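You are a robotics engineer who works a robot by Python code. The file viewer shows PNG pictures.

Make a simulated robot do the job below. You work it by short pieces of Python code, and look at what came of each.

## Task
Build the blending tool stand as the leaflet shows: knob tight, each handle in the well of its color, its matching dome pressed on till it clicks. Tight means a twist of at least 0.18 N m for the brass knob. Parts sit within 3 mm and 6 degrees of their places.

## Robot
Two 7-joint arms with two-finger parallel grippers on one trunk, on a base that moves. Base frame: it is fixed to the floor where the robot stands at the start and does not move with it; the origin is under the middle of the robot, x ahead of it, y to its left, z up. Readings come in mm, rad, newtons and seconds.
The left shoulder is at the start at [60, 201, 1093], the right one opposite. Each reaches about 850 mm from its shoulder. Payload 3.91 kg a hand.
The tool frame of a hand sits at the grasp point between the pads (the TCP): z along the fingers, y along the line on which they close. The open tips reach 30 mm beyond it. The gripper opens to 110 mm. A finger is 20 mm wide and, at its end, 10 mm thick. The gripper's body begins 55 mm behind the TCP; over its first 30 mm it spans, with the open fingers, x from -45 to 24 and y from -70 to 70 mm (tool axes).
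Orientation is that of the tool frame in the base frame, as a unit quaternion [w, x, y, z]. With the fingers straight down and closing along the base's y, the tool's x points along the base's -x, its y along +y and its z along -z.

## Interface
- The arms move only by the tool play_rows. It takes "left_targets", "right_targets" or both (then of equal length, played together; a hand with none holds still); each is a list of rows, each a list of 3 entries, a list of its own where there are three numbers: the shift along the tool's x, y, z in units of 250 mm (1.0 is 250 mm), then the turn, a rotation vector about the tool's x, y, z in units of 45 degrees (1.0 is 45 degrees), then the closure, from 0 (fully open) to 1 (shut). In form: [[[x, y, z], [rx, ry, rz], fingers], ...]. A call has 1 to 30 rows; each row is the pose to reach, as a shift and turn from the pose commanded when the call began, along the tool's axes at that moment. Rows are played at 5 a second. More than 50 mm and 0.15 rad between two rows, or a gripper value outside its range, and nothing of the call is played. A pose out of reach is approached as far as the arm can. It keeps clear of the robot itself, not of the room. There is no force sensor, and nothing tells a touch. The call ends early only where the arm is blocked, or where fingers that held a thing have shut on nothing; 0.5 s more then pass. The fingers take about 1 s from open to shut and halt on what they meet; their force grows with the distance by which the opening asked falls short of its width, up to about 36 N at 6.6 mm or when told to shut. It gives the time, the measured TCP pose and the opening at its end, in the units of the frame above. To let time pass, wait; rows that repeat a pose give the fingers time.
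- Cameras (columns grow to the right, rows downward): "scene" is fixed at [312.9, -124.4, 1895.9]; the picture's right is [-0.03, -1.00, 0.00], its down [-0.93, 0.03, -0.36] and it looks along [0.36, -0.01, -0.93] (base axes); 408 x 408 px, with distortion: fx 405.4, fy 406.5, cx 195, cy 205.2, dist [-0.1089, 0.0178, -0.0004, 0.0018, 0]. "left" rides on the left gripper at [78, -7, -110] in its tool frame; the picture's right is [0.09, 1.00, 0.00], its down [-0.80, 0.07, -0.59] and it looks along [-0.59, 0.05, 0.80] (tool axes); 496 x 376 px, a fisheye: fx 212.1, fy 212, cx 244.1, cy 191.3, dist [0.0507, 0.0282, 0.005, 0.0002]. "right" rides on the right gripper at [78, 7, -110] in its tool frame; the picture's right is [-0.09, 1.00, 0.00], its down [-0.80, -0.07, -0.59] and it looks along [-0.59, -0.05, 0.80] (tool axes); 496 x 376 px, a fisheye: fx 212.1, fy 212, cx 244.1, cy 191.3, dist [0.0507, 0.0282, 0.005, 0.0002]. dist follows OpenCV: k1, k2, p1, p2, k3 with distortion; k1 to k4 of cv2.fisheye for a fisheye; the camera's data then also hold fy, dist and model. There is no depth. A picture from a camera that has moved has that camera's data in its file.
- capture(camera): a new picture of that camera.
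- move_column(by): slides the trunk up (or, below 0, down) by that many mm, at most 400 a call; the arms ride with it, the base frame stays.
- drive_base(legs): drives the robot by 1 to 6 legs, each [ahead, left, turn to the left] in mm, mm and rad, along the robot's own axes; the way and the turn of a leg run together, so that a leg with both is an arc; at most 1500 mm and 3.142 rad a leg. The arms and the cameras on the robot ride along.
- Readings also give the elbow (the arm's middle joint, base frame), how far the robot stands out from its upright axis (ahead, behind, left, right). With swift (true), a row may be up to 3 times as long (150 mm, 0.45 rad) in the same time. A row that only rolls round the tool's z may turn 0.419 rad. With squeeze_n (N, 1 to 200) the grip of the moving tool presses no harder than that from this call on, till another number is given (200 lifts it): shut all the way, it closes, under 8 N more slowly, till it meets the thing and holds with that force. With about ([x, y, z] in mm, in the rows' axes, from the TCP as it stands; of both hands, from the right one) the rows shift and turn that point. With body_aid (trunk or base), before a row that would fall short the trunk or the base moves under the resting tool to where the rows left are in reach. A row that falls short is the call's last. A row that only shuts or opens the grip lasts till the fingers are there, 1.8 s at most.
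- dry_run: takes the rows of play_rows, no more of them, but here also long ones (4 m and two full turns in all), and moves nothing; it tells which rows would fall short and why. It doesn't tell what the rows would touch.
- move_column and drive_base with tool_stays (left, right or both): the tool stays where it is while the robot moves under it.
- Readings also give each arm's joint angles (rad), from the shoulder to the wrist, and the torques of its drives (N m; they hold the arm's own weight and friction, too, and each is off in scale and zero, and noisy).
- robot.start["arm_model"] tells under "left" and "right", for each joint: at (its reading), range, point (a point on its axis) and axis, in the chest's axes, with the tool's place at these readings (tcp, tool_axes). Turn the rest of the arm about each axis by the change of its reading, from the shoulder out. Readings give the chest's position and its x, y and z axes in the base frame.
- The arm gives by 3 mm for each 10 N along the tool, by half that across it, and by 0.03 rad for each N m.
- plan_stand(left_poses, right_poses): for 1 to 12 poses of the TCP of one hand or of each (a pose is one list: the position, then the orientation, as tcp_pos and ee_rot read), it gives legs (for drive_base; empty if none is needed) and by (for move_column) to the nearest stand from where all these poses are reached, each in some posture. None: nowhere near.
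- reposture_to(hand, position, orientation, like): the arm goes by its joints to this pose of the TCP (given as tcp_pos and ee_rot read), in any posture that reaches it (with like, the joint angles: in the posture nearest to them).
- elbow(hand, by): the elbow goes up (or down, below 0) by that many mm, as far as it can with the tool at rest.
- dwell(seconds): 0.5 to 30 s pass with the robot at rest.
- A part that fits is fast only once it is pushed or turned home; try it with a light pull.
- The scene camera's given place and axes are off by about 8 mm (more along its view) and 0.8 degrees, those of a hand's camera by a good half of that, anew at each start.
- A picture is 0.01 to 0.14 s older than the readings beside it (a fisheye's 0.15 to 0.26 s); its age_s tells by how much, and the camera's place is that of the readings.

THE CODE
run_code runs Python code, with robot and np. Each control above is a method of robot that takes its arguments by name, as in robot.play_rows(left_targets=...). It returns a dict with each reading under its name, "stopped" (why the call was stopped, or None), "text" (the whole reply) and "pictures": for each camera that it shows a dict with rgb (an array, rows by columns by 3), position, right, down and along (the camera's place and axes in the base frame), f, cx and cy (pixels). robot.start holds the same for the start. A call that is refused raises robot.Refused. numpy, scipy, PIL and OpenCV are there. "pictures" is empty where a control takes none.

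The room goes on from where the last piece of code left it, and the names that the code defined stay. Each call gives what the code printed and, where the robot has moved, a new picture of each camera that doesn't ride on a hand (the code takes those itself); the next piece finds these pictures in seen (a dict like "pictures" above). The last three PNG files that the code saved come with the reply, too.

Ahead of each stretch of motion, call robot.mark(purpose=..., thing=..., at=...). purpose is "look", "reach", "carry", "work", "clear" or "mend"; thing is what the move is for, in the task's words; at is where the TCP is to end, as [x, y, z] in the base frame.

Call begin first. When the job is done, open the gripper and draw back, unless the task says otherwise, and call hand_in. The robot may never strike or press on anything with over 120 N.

Request:
begin()

```text
The code runs in /workdir/runs/start0.
time: 0.0
left_tcp_pos: [426.2, 130.8, 1129.6]
left_ee_rot: [0.0, 0.0, 1.0, 0.0]
left_gripper_width: 109.8
left_joint angles: [-0.393, 0.314, -0.009, 1.644, -0.332, 1.332, 0.489]
left_joint torques: [-3.68, -12.0, 0.91, -5.11, -0.04, -0.04, -0.04]
left_elbow: [156.4, 272.6, 1408.8]
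right_tcp_pos: [305.9, -498.7, 1045.6]
right_ee_rot: [-0.001, -0.001, 1.0, 0.001]
right_gripper_width: 110.0
right_joint angles: [0.747, 0.094, 0.002, 1.754, -0.291, 1.07, -0.632]
right_joint torques: [-2.27, -9.86, 1.72, -5.59, 0.08, 0.01, 0.06]
right_elbow: [84.1, -337.5, 1402.9]
trunk travel left (down, up): [-537.0, 53.0]
robot x, y, heading: [1.7, 0.2, -0.002]
stands out: [476.0, 287.0, 343.0, 569.0]
chest position: [0.1, 0.2, 1092.3]
chest axes: [[1.0, 0.0, -0.0013], [0.0, 1.0, 0.0007], [0.0013, -0.0007, 1.0]]
at 0 s; pictures: scene
```

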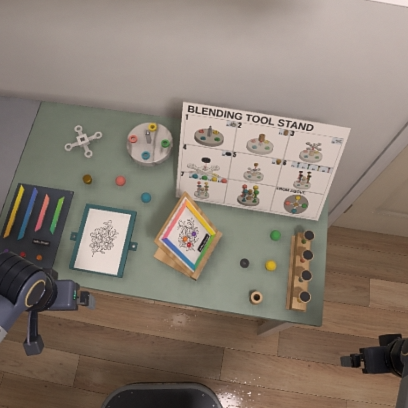

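```python
import cv2, json
from PIL import Image
print({k:v for k,v in robot.start.items() if k not in('pictures','text')})
p=robot.start['pictures']['scene']
print({k:v for k,v in p.items() if k!='rgb'})
def save(rgb,name,s=3,box=None):
    a=rgb if box is None else rgb[box[1]:box[3],box[0]:box[2]]
    Image.fromarray(cv2.resize(np.ascontiguousarray(a),None,fx=s,fy=s,interpolation=cv2.INTER_CUBIC)).save(name)
save(p['rgb'],'s.png',3)
l=robot.capture(camera='left'); r=robot.capture(camera='right')
print(l.keys())
save(l['pictures']['left']['rgb'],'l.png',2);save(r['pictures']['right']['rgb'],'r.png',2)
print({k:v for k,v in l['pictures']['left'].items() if k!='rgb'})
```

```text
{'stopped': None, 'time': 0.0, 'left_tcp_pos': [426.2, 130.8, 1129.6], 'left_ee_rot': [0.0, 0.0, 1.0, 0.0], 'left_gripper_width': 109.8, 'left_joint angles': [-0.393, 0.314, -0.009, 1.644, -0.332, 1.332, 0.489], 'left_joint torques': [-3.68, -12.0, 0.91, -5.11, -0.04, -0.04, -0.04], 'left_elbow': [156.4, 272.6, 1408.8], 'right_tcp_pos': [305.9, -498.7, 1045.6], 'right_ee_rot': [-0.001, -0.001, 1.0, 0.001], 'right_gripper_width': 110.0, 'right_joint angles': [0.747, 0.094, 0.002, 1.754, -0.291, 1.07, -0.632], 'right_joint torques': [-2.27, -9.86, 1.72, -5.59, 0.08, 0.01, 0.06], 'right_elbow': [84.1, -337.5, 1402.9], 'trunk travel left (down, up)': [-537.0, 53.0], 'robot x, y, heading': [1.7, 0.2, -0.002], 'stands out': [476.0, 287.0, 343.0, 569.0], 'chest position': [0.1, 0.2, 1092.3], 'chest axes': [[1.0, 0.0, -0.0013], [0.0, 1.0, 0.0007], [0.0013, -0.0007, 1.0]], 'arm_model': {'left': {'at': [-0.3927, 0.31364, -0.00785, 1.6448, -0.33074, 1.33204, 0.48817], 'range': [[-2.25147, 2.25147], [-1.46608, 2.05949], [-2.56563, 2.56563], [0.03491, 2.6529], [-2.86234, 2.86234], [-2.00713, 2.00713], [-3.00197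, 3.00197]], 'point': [[58.8, 146.9, -151.0], [58.6, 202.2, 0.2], [87.4, 224.1, 94.9], [154.5, 275.2, 315.9], [240.2, 229.7, 292.5], [422.4, 133.0, 242.7], [422.5, 132.9, 172.7]], 'axis': [[-0.0012, 0.3436, 0.9391], [0.3831, 0.8676, -0.3169], [-0.2838, -0.2159, -0.9343], [0.3761, 0.8712, -0.3156], [-0.8587, 0.4557, 0.2346], [0.4689, 0.8833, 0.0001], [-0.0018, 0.0008, 1.0]], 'slides': [False, False, False, False, False, False, False], 'tcp': [422.8, 132.8, 37.7], 'tool_axes': [[-1.0, -0.0001, -0.0018], [-0.0001, 1.0, -0.0008], [0.0018, -0.0008, -1.0]]}, 'right': {'at': [0.74648, 0.09355, 0.00227, 1.75423, -0.29182, 1.06954, -0.63216], 'range': [[-2.25147, 2.25147], [-1.46608, 2.05949], [-2.56563, 2.56563], [0.03491, 2.6529], [-2.86234, 2.86234], [-2.00713, 2.00713], [-3.00197, 3.00197]], 'point': [[58.8, -145.6, -150.8], [58.6, -200.6, 0.4], [65.4, -241.2, 93.1], [81.4, -336.0, 309.3], [152.1, -387.7, 261.5], [302.3, -497.7, 159.9], [302.5, -497.8, 89.9]], 'axis': [[0.0012, 0.3422, -0.9396], [0.6788, 0.6897, 0.2521], [0.0674, -0.4004, 0.9139], [0.6771, 0.6911, 0.2529], [0.7083, -0.5185, -0.4791], [0.5909, 0.8067, 0.0004], [0.0016, -0.0007, -1.0]], 'slides': [False, False, False, False, False, False, False], 'tcp': [302.7, -497.9, -45.2], 'tool_axes': [[-1.0, 0.0, -0.0016], [0.0, 1.0, -0.0007], [0.0016, -0.0007, -1.0]]}}}
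{'position': array([ 312.9, -124.4, 1895.9]), 'right': array([-0.0294, -0.9996,  0.    ]), 'down': array([-0.9324,  0.0274, -0.3603]), 'along': array([ 0.3601, -0.0106, -0.9329]), 'f': 405.4, 'cx': 195.0, 'cy': 205.2, 'fy': 406.5, 'dist': array([-0.1089,  0.0178, -0.0004,  0.0018,  0.    ]), 'model': 'radial', 'age_s': 0.022}
dict_keys(['stopped', 'text', 'taken', 'pictures'])
{'position': array([ 345.9,  124.5, 1239.8]), 'right': array([-8.780e-02,  9.961e-01,  2.000e-04]), 'down': array([0.8011, 0.0705, 0.5944]), 'along': array([ 0.5921,  0.0523, -0.8042]), 'f': 212.1, 'cx': 244.1, 'cy': 191.3, 'fy': 212.0, 'dist': array([0.0507, 0.0282, 0.005 , 0.0002]), 'model': 'fisheye', 'age_s': 0.217}
at 0 s; pictures: s.png, l.png, r.png
```

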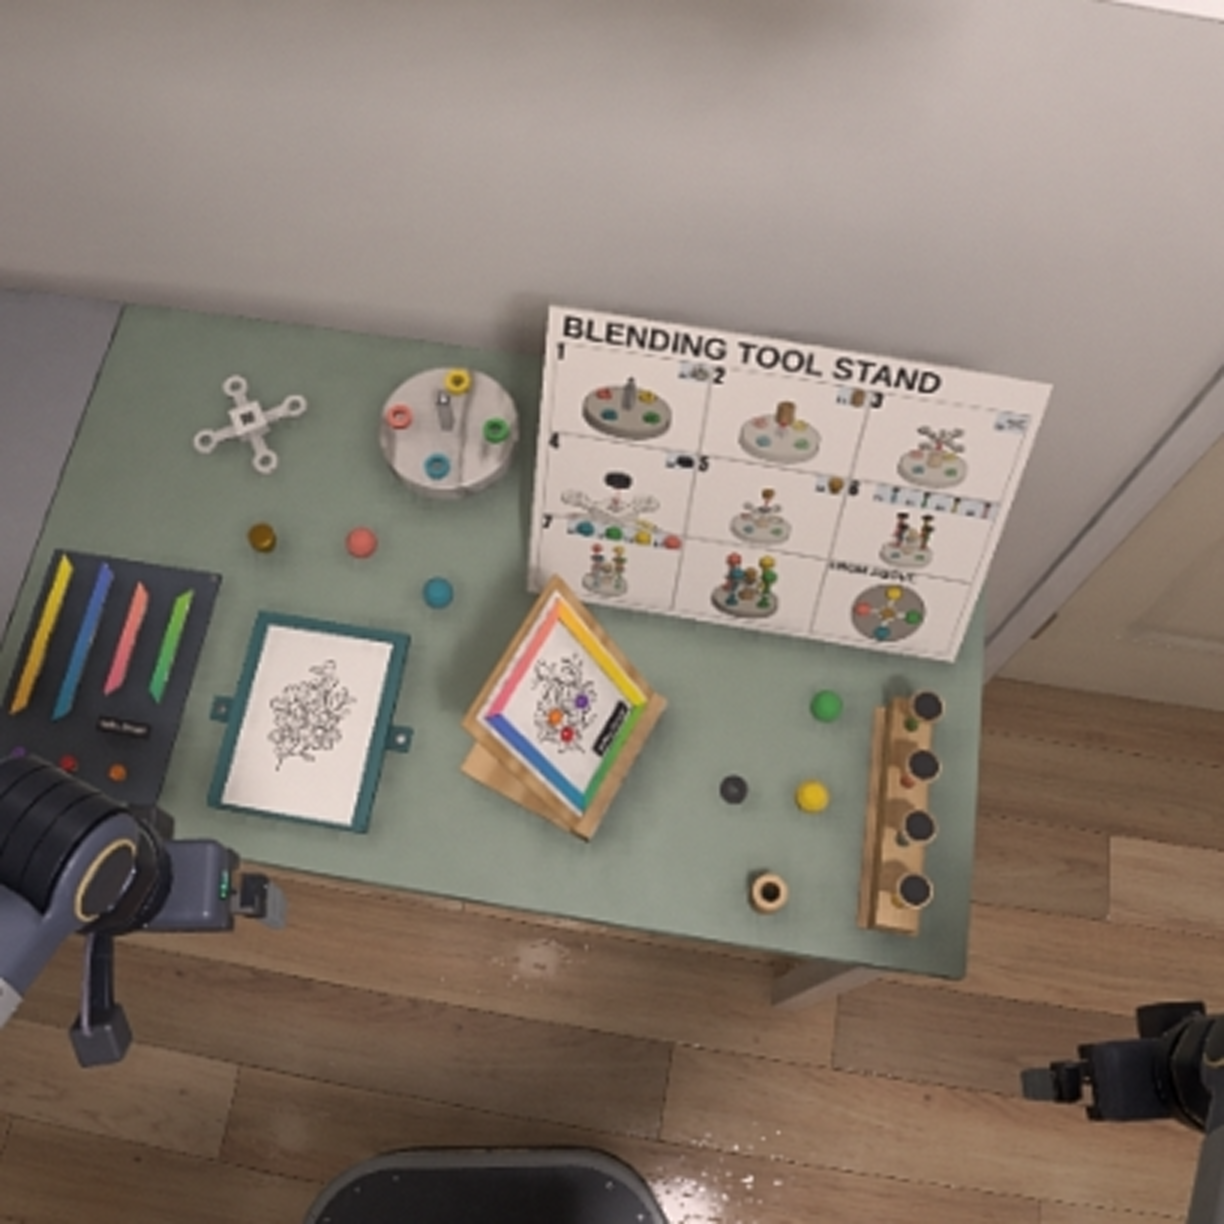

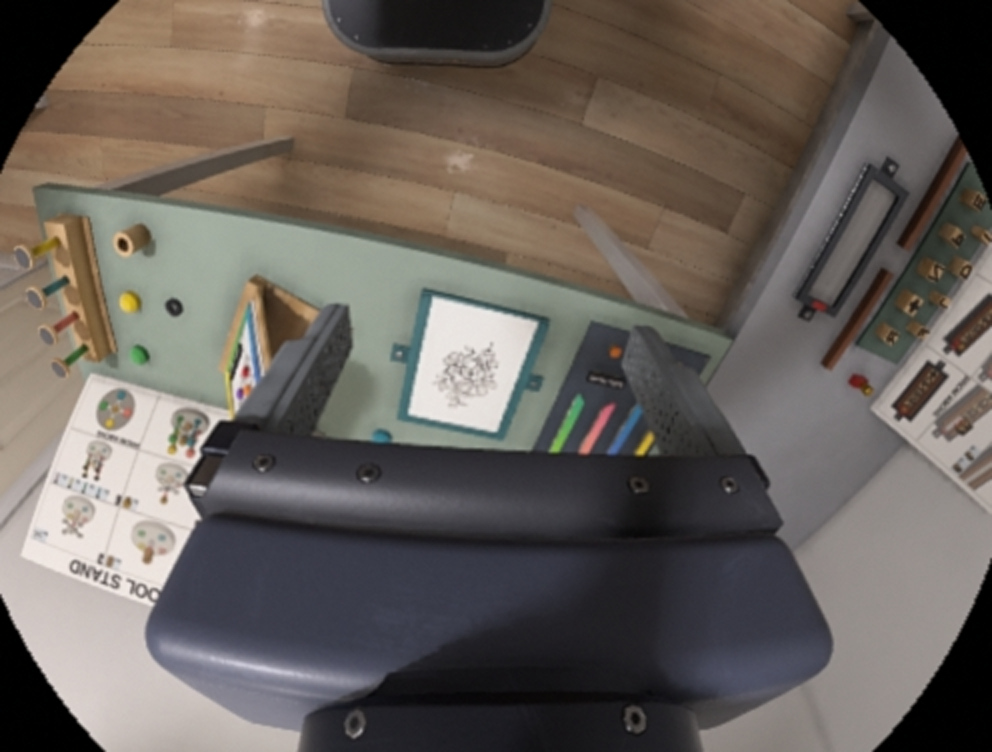

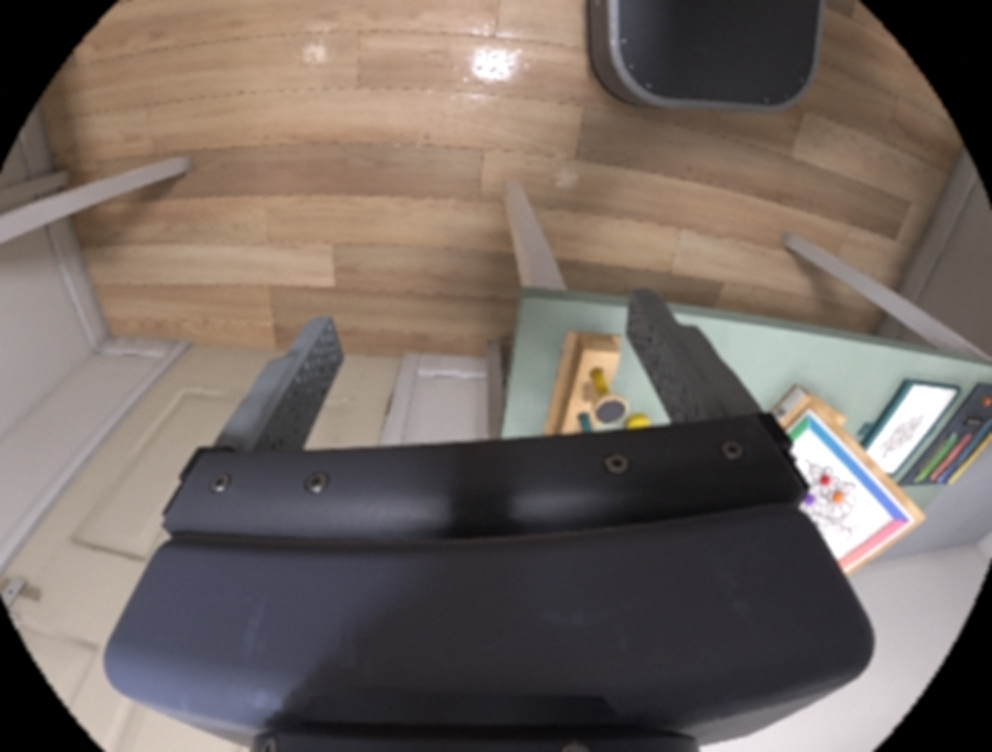

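```python
def cap(cam,n=1):
    ps=[robot.capture(camera=cam)['pictures'][cam] for i in range(n)]
    p=dict(ps[-1]); p['rgbf']=np.mean([q['rgb'].astype(float) for q in ps],0); p['rgb']=np.clip(p['rgbf']+.5,0,255).astype(np.uint8)
    if n>1: print('noise',np.std(ps[0]['rgb'].astype(float)-ps[1]['rgb']))
    return p
S0=cap('scene',8); L0=cap('left',4); R0=cap('right',4)
save(S0['rgb'],'a.png',7,(170,95,355,225))
save(S0['rgb'],'b.png',10,(58,112,180,210))
save(S0['rgb'],'c.png',10,(230,215,335,330))
```

```text
noise 1.0926135863506579
noise 4.55276355494382
noise 3.6857119072314877
at 0 s; pictures: a.png, b.png, c.png
```

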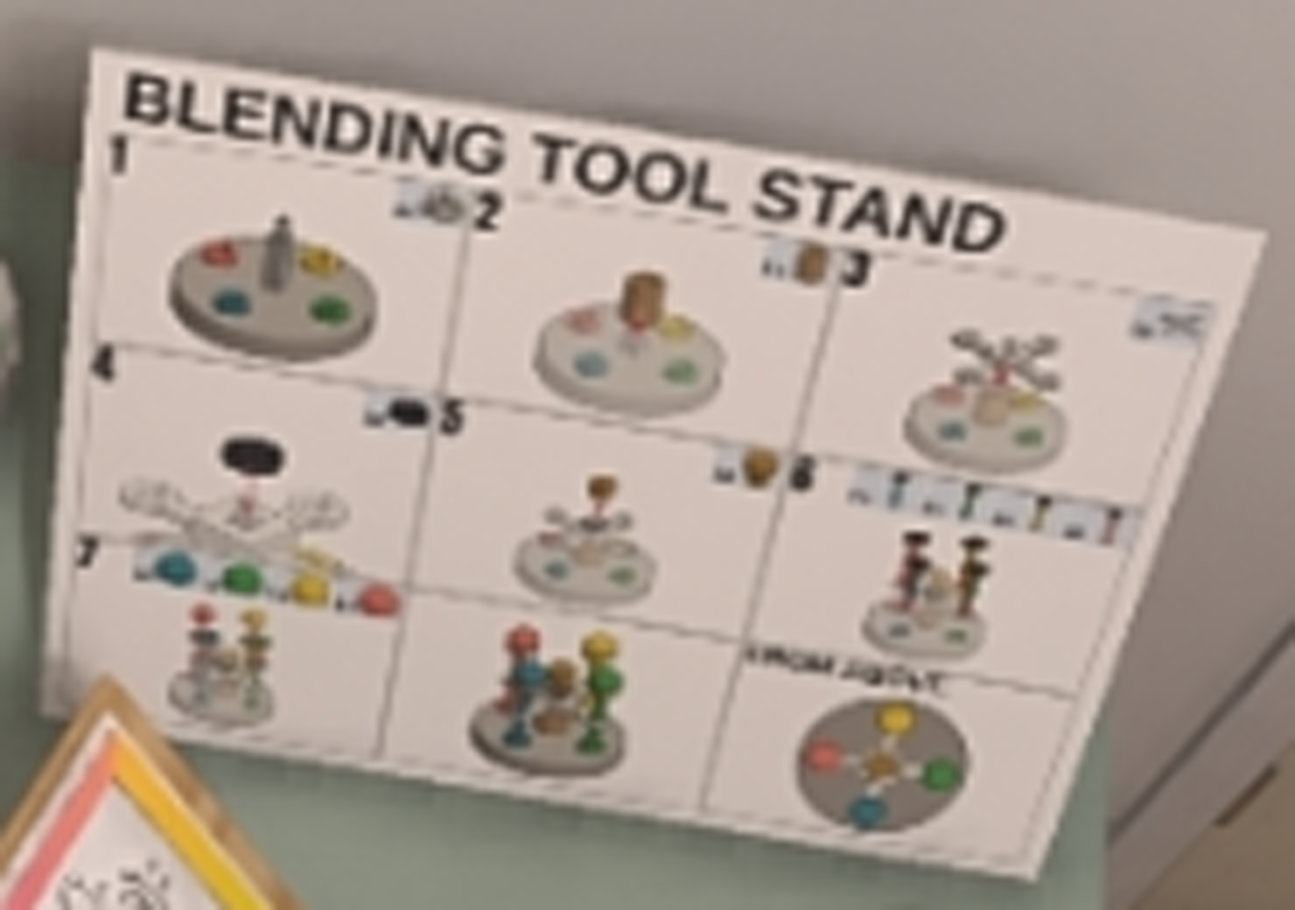

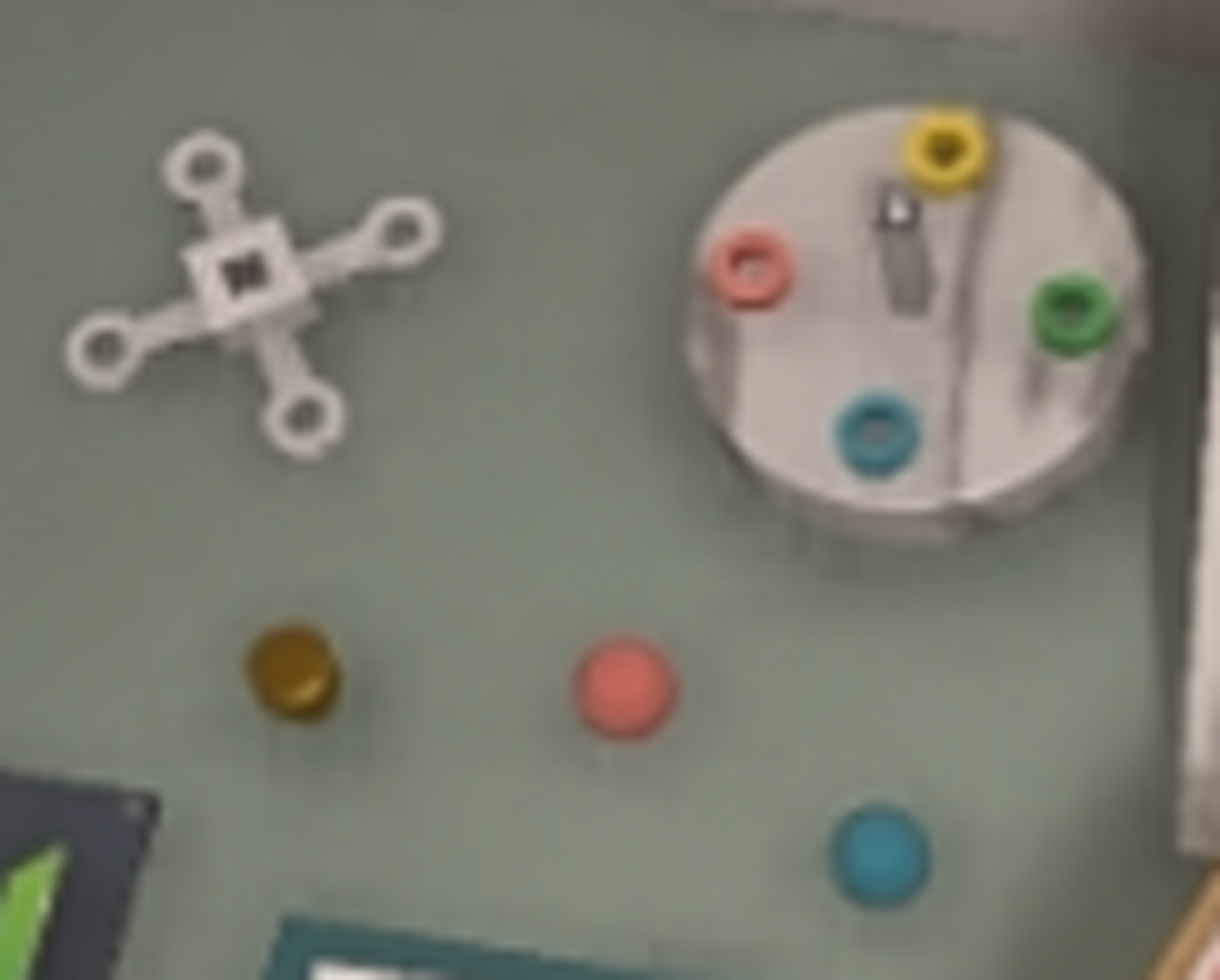

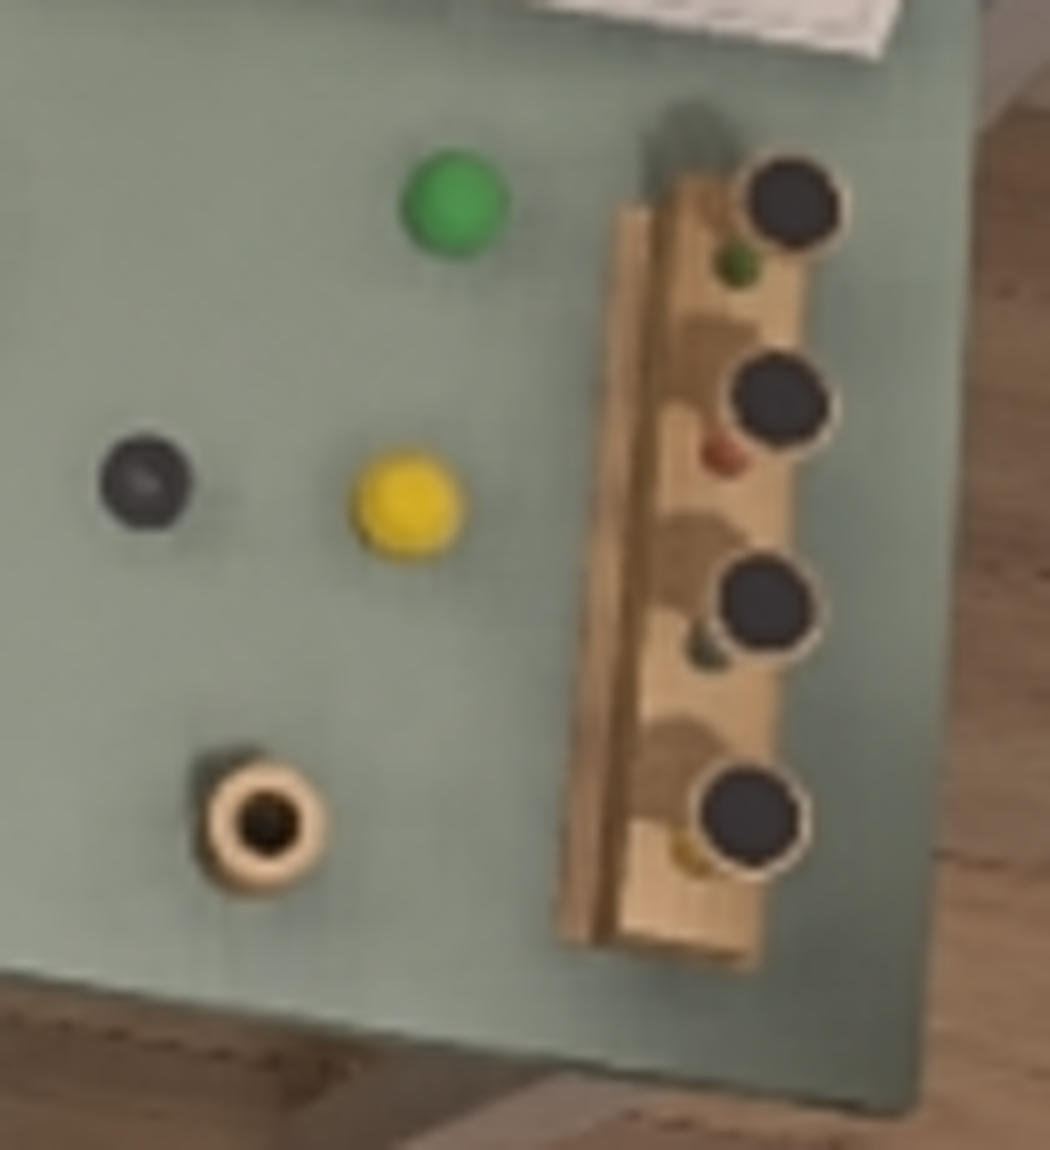

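```python
from scipy.spatial.transform import Rotation as Rot, Slerp
from scipy.optimize import least_squares
np.set_printoptions(precision=3,suppress=True,linewidth=160)
def Kof(p): return np.array([[p['f'],0,p['cx']],[0,p['fy'],p['cy']],[0,0,1.]])
def Rc(p):
    M=np.array([p['right'],p['down'],p['along']],float).T
    u,s,vt=np.linalg.svd(M); return u@vt
def rays(p,uv):
    uv=np.array(uv,float).reshape(-1,2)
    if p['model']=='fisheye':
        x=(uv[:,0]-p['cx'])/p['f']; y=(uv[:,1]-p['cy'])/p['fy']; rd=np.hypot(x,y)+1e-12
        th=rd.copy(); k=p['dist']
        for i in range(20):
            th-= (th*(1+k[0]*th**2+k[1]*th**4+k[2]*th**6+k[3]*th**8)-rd)/(1+3*k[0]*th**2+5*k[1]*th**4+7*k[2]*th**6+9*k[3]*th**8)
        d=np.c_[np.sin(th)*x/rd,np.sin(th)*y/rd,np.cos(th)]
    else:
        q=cv2.undistortPointsIter(uv.reshape(-1,1,2),Kof(p),np.array(p['dist']),None,None,(3,50,1e-9)).reshape(-1,2)
        d=np.c_[q,np.ones(len(q))]; d/=np.linalg.norm(d,axis=1)[:,None]
    return d@Rc(p).T
def proj(p,X):
    X=np.array(X,float).reshape(-1,3); c=(X-p['position'])@Rc(p)
    if p['model']=='fisheye':
        r=np.hypot(c[:,0],c[:,1])+1e-12; th=np.arctan2(r,c[:,2]);k=p['dist']
        rd=th*(1+k[0]*th**2+k[1]*th**4+k[2]*th**6+k[3]*th**8)
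        return np.c_[p['cx']+p['f']*rd*c[:,0]/r,p['cy']+p['fy']*rd*c[:,1]/r]
    return cv2.projectPoints(c,np.zeros(3),np.zeros(3),Kof(p),np.array(p['dist']))[0].reshape(-1,2)
def onz(p,uv,z):
    d=rays(p,uv); o=np.array(p['position']); return (o+d*((z-o[2])/d[:,2])[:,None]).squeeze()
def tri(*obs):
    A=np.zeros((3,3));b=np.zeros(3);ds=[]
    for p,uv in obs:
        d=rays(p,uv)[0];M=np.eye(3)-np.outer(d,d);A+=M;b+=M@p['position'];ds.append((M,p['position']))
    X=np.linalg.solve(A,b); return X,[round(float(np.linalg.norm(M@(X-o))),2) for M,o in ds]
def unz(uv,s,box): return (np.array(uv,float)+.5)/s-.5+np.array(box[:2])
save(L0['rgb'],'a.png',8,(0,85,150,215))
save(R0['rgb'],'b.png',6,(245,130,496,300))
save(L0['rgb'][::-1,::-1],'c.png',9,(496-125,376-310,496,376-180))
```

```text
at 0 s; pictures: a.png, b.png, c.png
```

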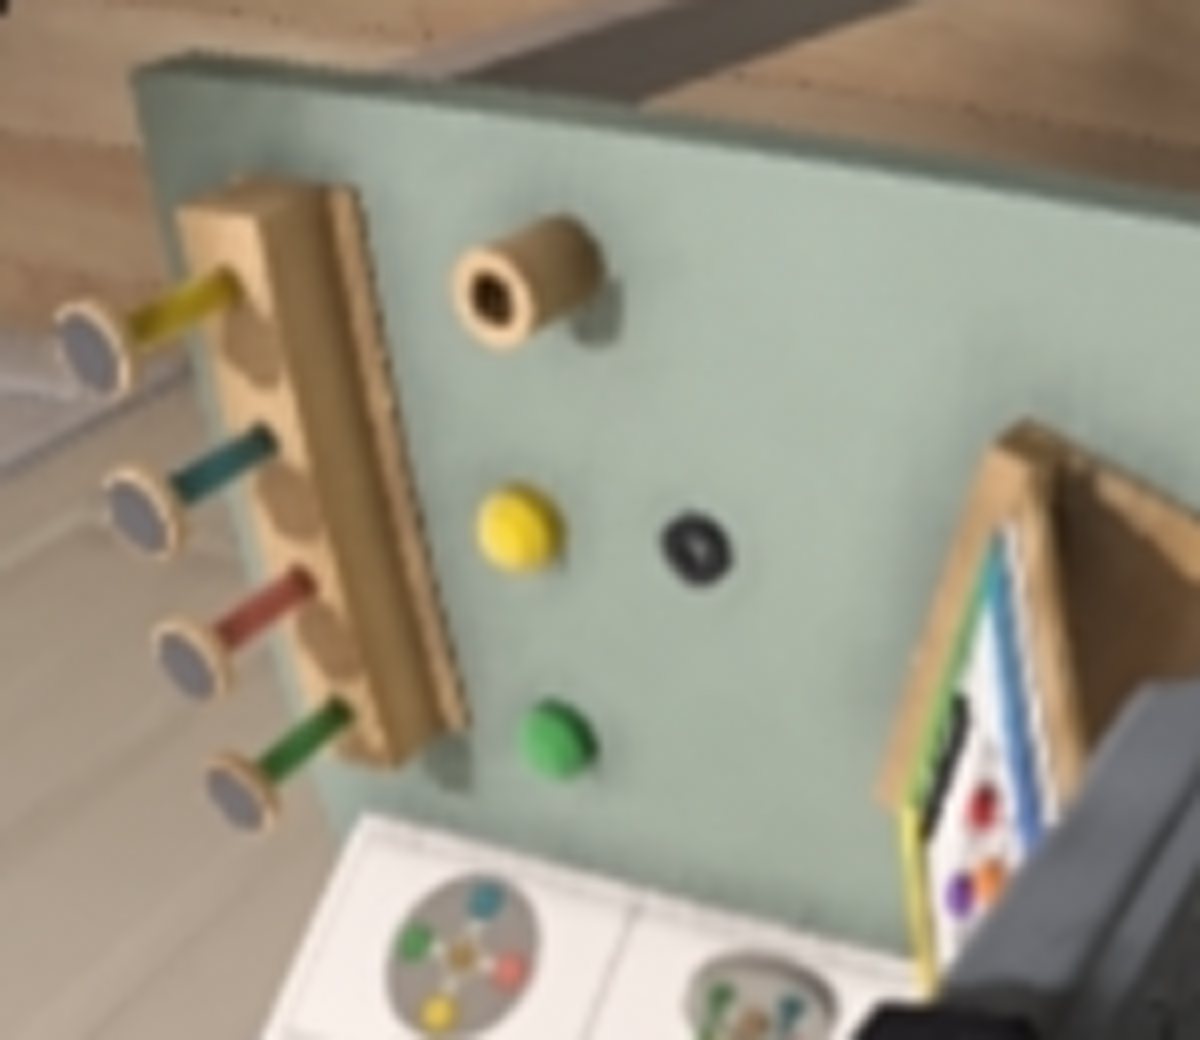

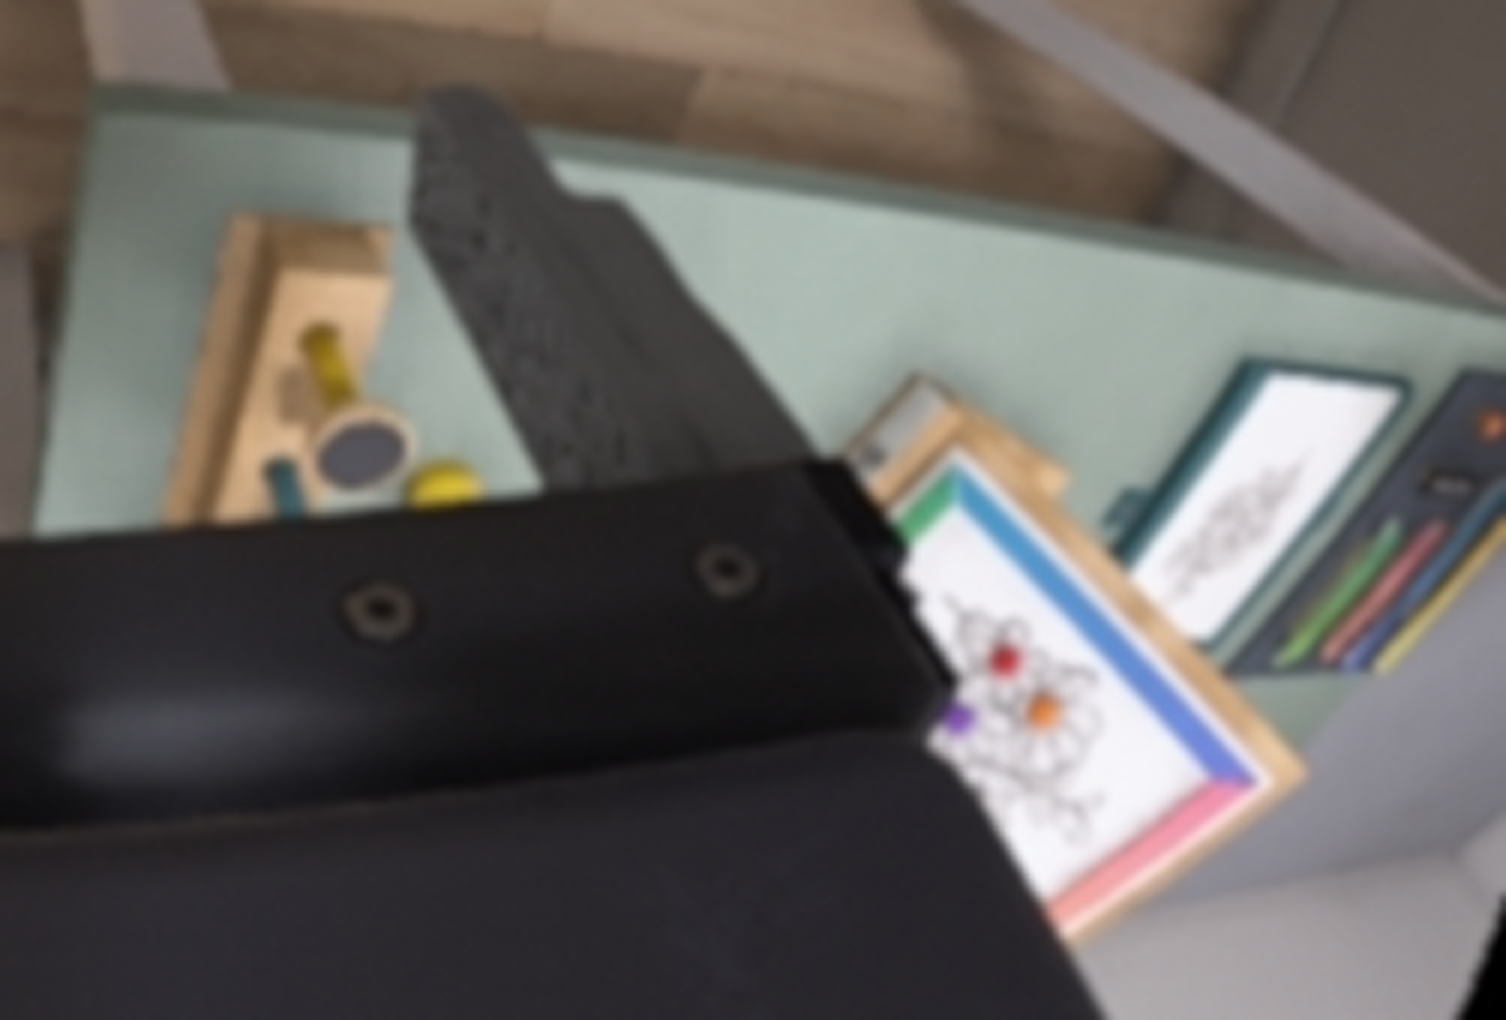

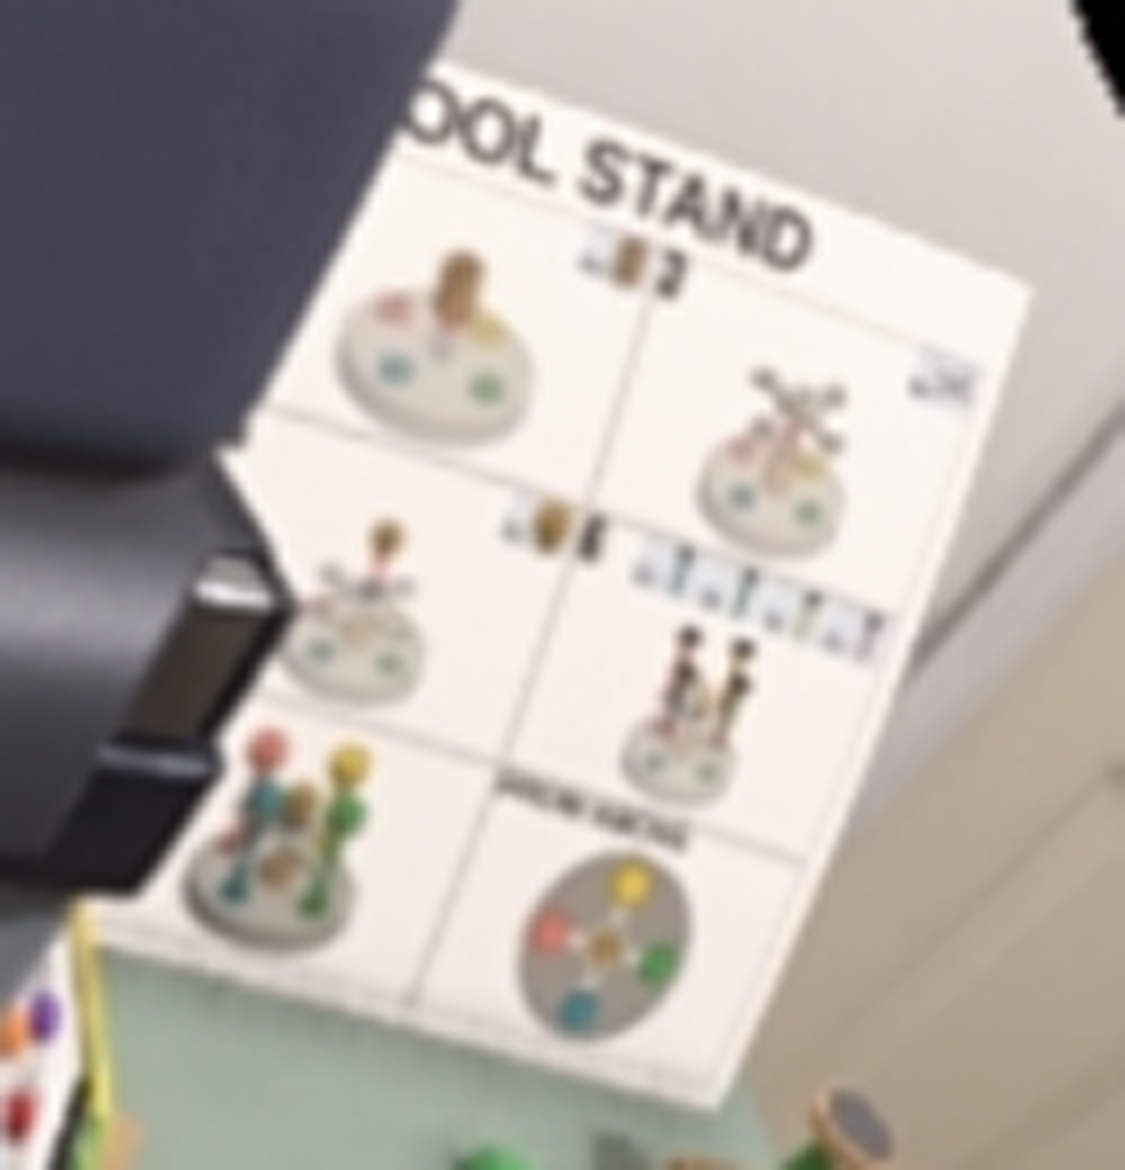

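```python
sc=lambda u,v:(S0,unz((u,v),10,(230,215)))
sb=lambda u,v:(S0,unz((u,v),10,(58,112)))
sa=lambda u,v:(S0,unz((u,v),7,(170,95)))
s3=lambda u,v:(S0,unz((u,v),3,(0,0)))
la=lambda u,v:(L0,unz((u,v),8,(0,85)))
l2=lambda u,v:(L0,unz((u,v),2,(0,0)))
rb=lambda u,v:(R0,unz((u,v),6,(245,130)))
T0={'spacer':[sc(267,823),la(492,297)],
'washer':[sc(145,482),la(696,549)],
'ydome':[sc(408,505),la(518,529)],
'gdome':[sc(455,203),la(558,740)],
'yh':[sc(751,817),la(92,352),rb(362,452)],
'bh':[sc(767,602),la(140,514)],
'rh':[sc(780,400),la(188,663)],
'gh':[sc(794,203),la(238,796)],
'yhb':[sc(697,853),la(226,284),rb(319,338)],
'corner':[sc(915,1113),la(134,77),rb(100,113)],
'bdome':[sb(880,857),l2(381,439)],
'leafBR':[sa(1035,880),la(366,815)],
'leafTR':[sa(1268,233),l2(22,555)],
'redpin':[s3(567,735),la(982,806),rb(1004,660)],
'orpin':[s3(555,718),la(990,880),rb(1043,712)],
'purpin':[s3(582,701),la(960,895),rb(958,717)],
'easelL':[s3(463,722),rb(1305,772)],
'tab1':[s3(401,739),l2(399,353)],
'tab2':[s3(221,709),l2(534,382)],
'orange2':[s3(118,773),l2(615,352),rb(1490,425)],
}
for k,v in T0.items(): print(k,*tri(*v))
```

```text
spacer [ 469.686 -285.242  842.821] [7.69, 7.69]
washer [ 566.609 -262.627  813.304] [7.54, 7.54]
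ydome [ 557.763 -333.458  816.925] [8.2, 8.2]
gdome [ 642.855 -353.992  815.784] [8.4, 8.4]
yh [ 462.982 -405.809  887.522] [11.32, 8.36, 5.24]
bh [ 512.616 -407.103  895.415] [8.12, 8.12]
rh [ 564.108 -415.803  896.706] [8.41, 8.41]
gh [ 616.201 -425.673  896.21 ] [8.52, 8.52]
yhb [ 462.253 -406.479  832.657] [12.11, 8.81, 5.76]
corner [ 398.361 -469.581  793.5  ] [14.8, 11.12, 6.6]
bdome [758.494   7.964 822.93 ] [4.39, 4.39]
leafBR [ 683.795 -479.323  815.43 ] [10.33, 10.33]
leafTR [ 830.721 -511.508 1065.65 ] [9.21, 9.21]
redpin [ 601.535 -119.082  891.687] [8.68, 6.3, 4.62]
orpin [ 610.132 -108.8    913.396] [8.1, 5.76, 4.42]
purpin [ 629.58  -132.071  896.412] [8.06, 6.55, 4.12]
easelL [584.338 -37.524 978.465] [3.23, 3.23]
tab1 [616.154  39.483 820.7  ] [4.16, 4.16]
tab2 [645.209 205.8   823.946] [0.71, 0.71]
orange2 [595.318 301.795 809.861] [5.85, 5.41, 2.38]
at 0 s; pictures: none, as the robot has not moved
```

```python
zt=812
for k,(uv,z) in {'cross':(sb(245,272),zt+20),'knob':(sb(292,667),zt+25),'rdome':(sb(625,688),zt+8),'bdome':(sb(880,857),zt+8),
 'wy':(sb(946,151),zt+30),'wr':(sb(752,267),zt+30),'wg':(sb(1073,312),zt+30),'wb':(sb(877,431),zt+30),'post0':(sb(913,305),zt+20),
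 'leafBL':(sa(42,715),zt),'leafTL':(sa(93,47),1065),'leafTR':(sa(1268,233),1065),'leafBR':(sa(1035,880),zt),
 'tabFR':(s3(965,977),zt),'tabF2':(s3(300,868),zt),'tabBL':(s3(125,305),zt),'tabB2':(s3(500,352),zt),
 'easelT':(s3(557,574),980),'easelL':(s3(463,722),980),'easelR':(s3(666,703),zt+10),'easelB':(s3(588,840),zt+10),
 'basefront':(s3(490,1148),250),'leg':(s3(775,995),0)}.items(): print(k,onz(*uv,z))
save(L0['rgb'],'a.png',5,(90,140,400,280))
save(R0['rgb'],'b.png',4,(70,135,420,280))
r=robot.dry_run(left_targets=[[[0,0,0],[0,0,0],0]]);print(r)
print(l['text'],l['taken'])
```

```text
cross [949.735 200.941 832.   ]
knob [814.424 175.177 837.   ]
rdome [812.432  80.536 820.   ]
bdome [756.818   4.686 820.   ]
wy [977.853 -13.976 842.   ]
wr [939.495  43.81  842.   ]
wg [920.783 -52.542 842.   ]
wb [882.782   5.166 842.   ]
post0 [930.574  -3.671 832.   ]
leafBL [759.196 -81.338 812.   ]
leafTL [ 907.382 -111.915 1065.   ]
leafTR [ 822.512 -516.    1065.   ]
leafBR [ 675.075 -484.054  812.   ]
tabFR [ 385.469 -457.037  812.   ]
tabF2 [498.461 126.313 812.   ]
tabBL [1108.684  355.08   812.   ]
tabB2 [1030.675  -55.109  812.   ]
easelT [ 704.438 -112.168  980.   ]
easelL [581.109 -35.911 980.   ]
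easelR [ 640.164 -207.812  822.   ]
easelB [ 515.613 -132.079  822.   ]
basefront [232.917   0.08  250.   ]
leg [ 425.904 -412.765    0.   ]
{'stopped': None, 'text': 'every row is in reach', 'every row is in reach': '', 'pictures': {}}
taken
at 0 s; pictures: scene, a.png, b.png
```

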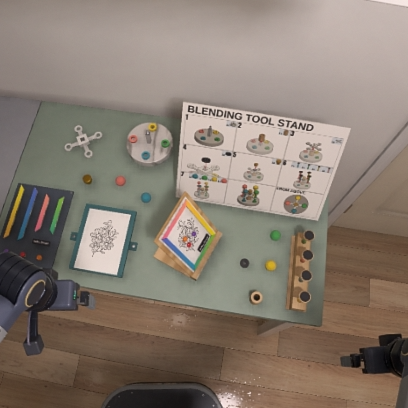

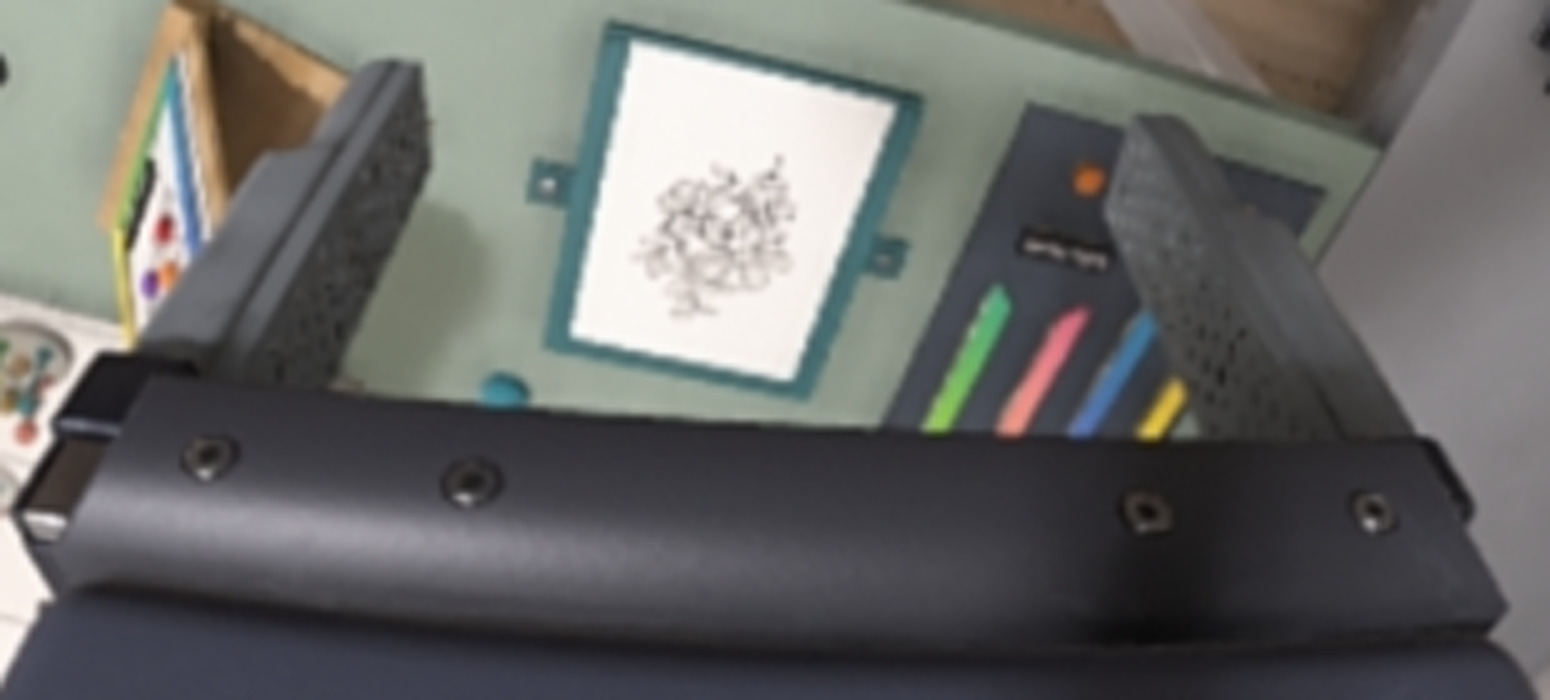

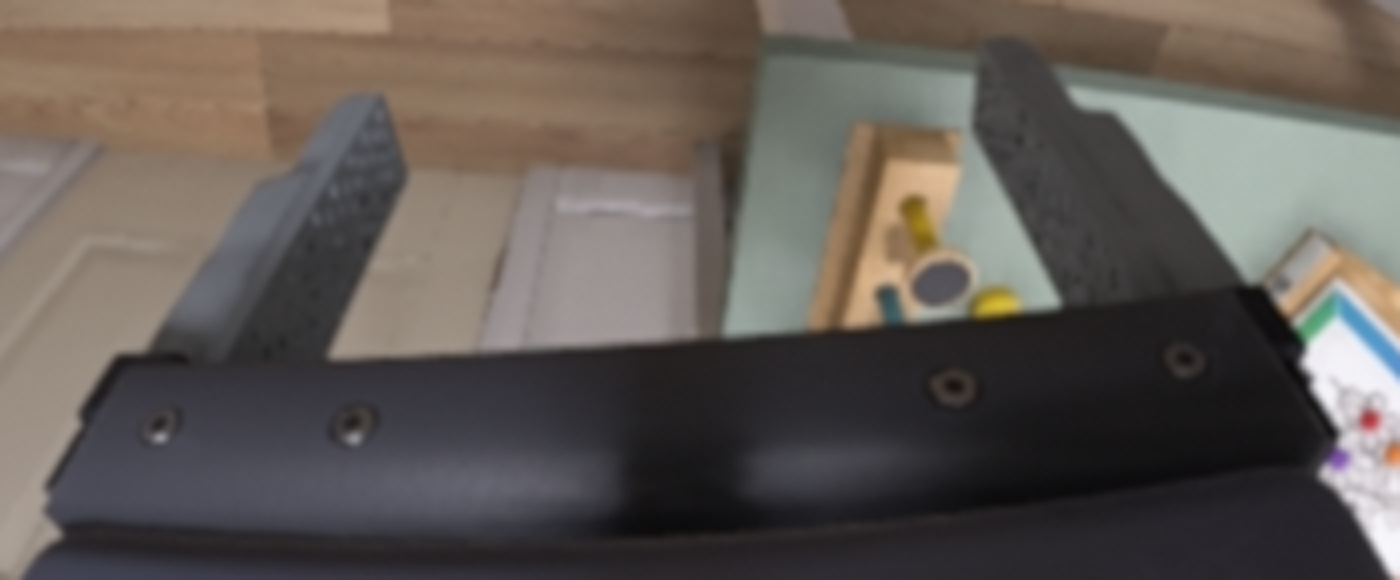

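```python
def q2R(q): return Rot.from_quat([q[1],q[2],q[3],q[0]]).as_matrix()
def R2q(R):
    q=Rot.from_matrix(R).as_quat(); return [float(q[3]),float(q[0]),float(q[1]),float(q[2])]
st=robot.start
for h,P in(('left',L0),('right',R0)):
    R=q2R(st[h+'_ee_rot']);t=np.array(st[h+'_tcp_pos'])
    print(h,R.T@(P['position']-t)); print((R.T@Rc(P)).T)
    tips=np.array([[10,-55,30],[-10,-55,30],[10,55,30],[-10,55,30],[0,0,0],[0,0,30]])
    uv=proj(P,tips@R.T+t)
    s,b=(5,(90,140)) if h=='left' else (4,(70,135))
    print((uv-b+.5)*s-.5)
for i in range(3):
    c=robot.capture(camera='left')['pictures']['left'];print(c['position'],c['right'],c['down'],c['along'])
def Rdown(yaw,pitch=0):
    # yaw(deg) about base z; pitch>0: fingers lean forward (away from camera side)
    return Rot.from_euler('z',yaw,degrees=True).as_matrix()@Rot.from_euler('y',-pitch,degrees=True).as_matrix()@np.diag([-1.,1,-1])
def pose7(p,R): return [float(x) for x in p]+R2q(R)
Lp=[pose7(p,Rdown(y)) for p,y in [((950,201,845),-25),((814,175,845),0),((930,-4,950),-11),((757,5,845),0),((940,44,1000),0)]]
Rp=[pose7(p,Rdown(y)) for p,y in [((470,-285,860),0),((567,-263,845),0),((463,-405,900),0),((930,-4,960),30),((978,-14,1020),30),((940,44,1020),30)]]
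print(robot.plan_stand(left_poses=Lp,right_poses=Rp))
print(robot.plan_stand(left_poses=Lp))
print(robot.plan_stand(right_poses=Rp))
```

```text
left [  80.3   -6.3 -110.2]
[[ 0.088  0.996 -0.   ]
 [-0.801  0.07  -0.594]
 [-0.592  0.052  0.804]]
[[ 406.984   55.153]
 [ 418.783  168.156]
 [1128.13   111.462]
 [1096.122  217.852]
 [ 766.335  252.827]
 [ 767.246  136.459]]
right [  75.508    5.57  -109.438]
[[-0.089  0.996  0.001]
 [-0.8   -0.071 -0.596]
 [-0.594 -0.054  0.803]]
[[410.39   87.189]
 [436.498 175.001]
 [998.438  40.189]
 [988.853 133.465]
 [706.001 198.338]
 [704.822 106.824]]
[ 345.9  124.5 1239.8] [-0.088  0.996  0.   ] [0.801 0.07  0.594] [ 0.592  0.052 -0.804]
[ 345.9  124.5 1239.8] [-0.088  0.996  0.   ] [0.801 0.07  0.594] [ 0.592  0.052 -0.804]
[ 345.9  124.5 1239.8] [-0.088  0.996  0.   ] [0.801 0.07  0.594] [ 0.592  0.052 -0.804]
{'stopped': None, 'text': 'legs: [[375.0, 150.0, 0.0], [0.0, 0.0, -0.262]]\nby: 0.0', 'legs': [[375.0, 150.0, 0.0], [0.0, 0.0, -0.262]], 'by': 0.0, 'pictures': {}}
{'stopped': None, 'text': 'legs: [[375.0, 75.0, 0.0], [0.0, 0.0, -0.262]]\nby: 0.0', 'legs': [[375.0, 75.0, 0.0], [0.0, 0.0, -0.262]], 'by': 0.0, 'pictures': {}}
{'stopped': None, 'text': 'legs: [[375.0, 150.0, 0.0], [0.0, 0.0, 0.262]]\nby: 0.0', 'legs': [[375.0, 150.0, 0.0], [0.0, 0.0, 0.262]], 'by': 0.0, 'pictures': {}}
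at 0 s; pictures: scene
```

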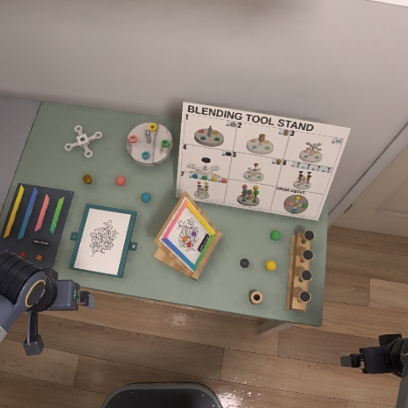

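```python
for x in (1000,1040,1080,1120,1200,1300):
    print(x,robot.plan_stand(right_poses=[pose7((x,0,960),Rdown(0))])['text'].replace('\n',' '))
print('left leg foot',onz(*l2(580,208),0),onz(R0,unz((788,238),2,(0,0)),0))
print('right leg foot',onz(*l2(292,143),0),onz(R0,unz((512,180),2,(0,0)),0))
print('gray table edge',onz(L0,unz([(735,340),(800,200),(880,35),(690,405)],2,(0,0)),812))
print('base corners',[onz(L0,unz([(328,5),(360,48),(440,55),(520,48),(548,5)],2,(0,0)),z) for z in (250,)])
print(onz(R0,unz([(600,5),(605,60),(660,100),(770,105),(815,60),(822,5)],2,(0,0)),250))
AM=robot.start['arm_model']
def fk(h,q,full=False):
    m=AM[h];R=np.eye(3);t=np.zeros(3);pts=[];axs=[]
    for i in range(7):
        a=np.array(m['axis'][i]);a=a/np.linalg.norm(a);p=np.array(m['point'][i])
        pts.append(R@p+t);axs.append(R@a)
        Ri=Rot.from_rotvec(a*(q[i]-m['at'][i])).as_matrix()
        t=t+R@(p-Ri@p);R=R@Ri
    P=R@np.array(m['tcp'])+t;RR=R@np.array(m['tool_axes']).T
    return (P,RR,np.array(pts),np.array(axs)) if full else (P,RR)
for h in('left','right'):
    P,RR,pts,axs=fk(h,np.zeros(7),True);print(P);print(RR);print(pts);print(axs)
```

```text
1000 legs: [[375.0, 150.0, 0.0], [0.0, 0.0, 0.262]] by: 0.0
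1040 legs: [[375.0, 150.0, 0.0], [0.0, 0.0, 0.524]] by: 0.0
1080 legs: [[375.0, 150.0, 0.0], [0.0, 0.0, 1.047]] by: 0.0
1120 legs: [[375.0, 150.0, 0.0], [0.0, 0.0, 1.047]] by: 0.0
1200 legs: None by: None
1300 legs: None by: None
left leg foot [601.772 414.872   0.   ] [602.722 412.381   0.   ]
right leg foot [ 458.397 -429.139    0.   ] [ 425.498 -447.781    0.   ]
gray table edge [[564.806 460.549 812.   ]
 [377.437 475.797 812.   ]
 [183.215 513.141 812.   ]
 [674.124 435.615 812.   ]]
base corners [array([[ 140.639, -224.944,  250.   ],
       [ 232.554, -154.611,  250.   ],
       [ 244.645,   14.898,  250.   ],
       [ 216.863,  177.779,  250.   ],
       [ 121.539,  224.661,  250.   ]])]
[[  45.68  -268.824  250.   ]
 [ 150.224 -261.864  250.   ]
 [ 226.418 -148.511  250.   ]
 [ 220.024  106.357  250.   ]
 [ 113.808  208.28   250.   ]
 [   0.228  211.121  250.   ]]
[ 57.467 495.86  803.115]
[[ 1.     0.    -0.001]
 [ 0.     0.939  0.343]
 [ 0.001 -0.343  0.939]]
[[  58.8    146.9   -151.   ]
 [  58.608  202.199    0.2  ]
 [  58.507  237.05    95.398]
 [  58.178  318.324  317.544]
 [  58.04   352.593  411.288]
 [  57.788  425.485  610.573]
 [  57.699  449.482  676.331]]
[[-0.001  0.344  0.939]
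 [ 0.     0.939 -0.344]
 [ 0.001 -0.344 -0.939]
 [ 0.     0.939 -0.344]
 [ 0.001 -0.344 -0.939]
 [ 0.     0.939 -0.343]
 [ 0.001 -0.343 -0.939]]
[  57.569 -493.272  803.762]
[[ 1.    -0.    -0.001]
 [-0.     0.94  -0.342]
 [ 0.001  0.342  0.94 ]]
[[  58.8   -145.6   -150.8  ]
 [  58.559 -200.62     0.393]
 [  58.407 -235.349   95.691]
 [  58.221 -316.348  318.008]
 [  58.123 -350.454  411.779]
 [  57.885 -423.071  611.05 ]
 [  57.705 -447.022  676.825]]
[[ 0.001  0.342 -0.94 ]
 [-0.     0.94   0.342]
 [-0.001 -0.342  0.94 ]
 [-0.     0.94   0.342]
 [-0.001 -0.342  0.94 ]
 [-0.     0.94   0.342]
 [-0.001 -0.342  0.94 ]]
at 0 s; pictures: scene
```

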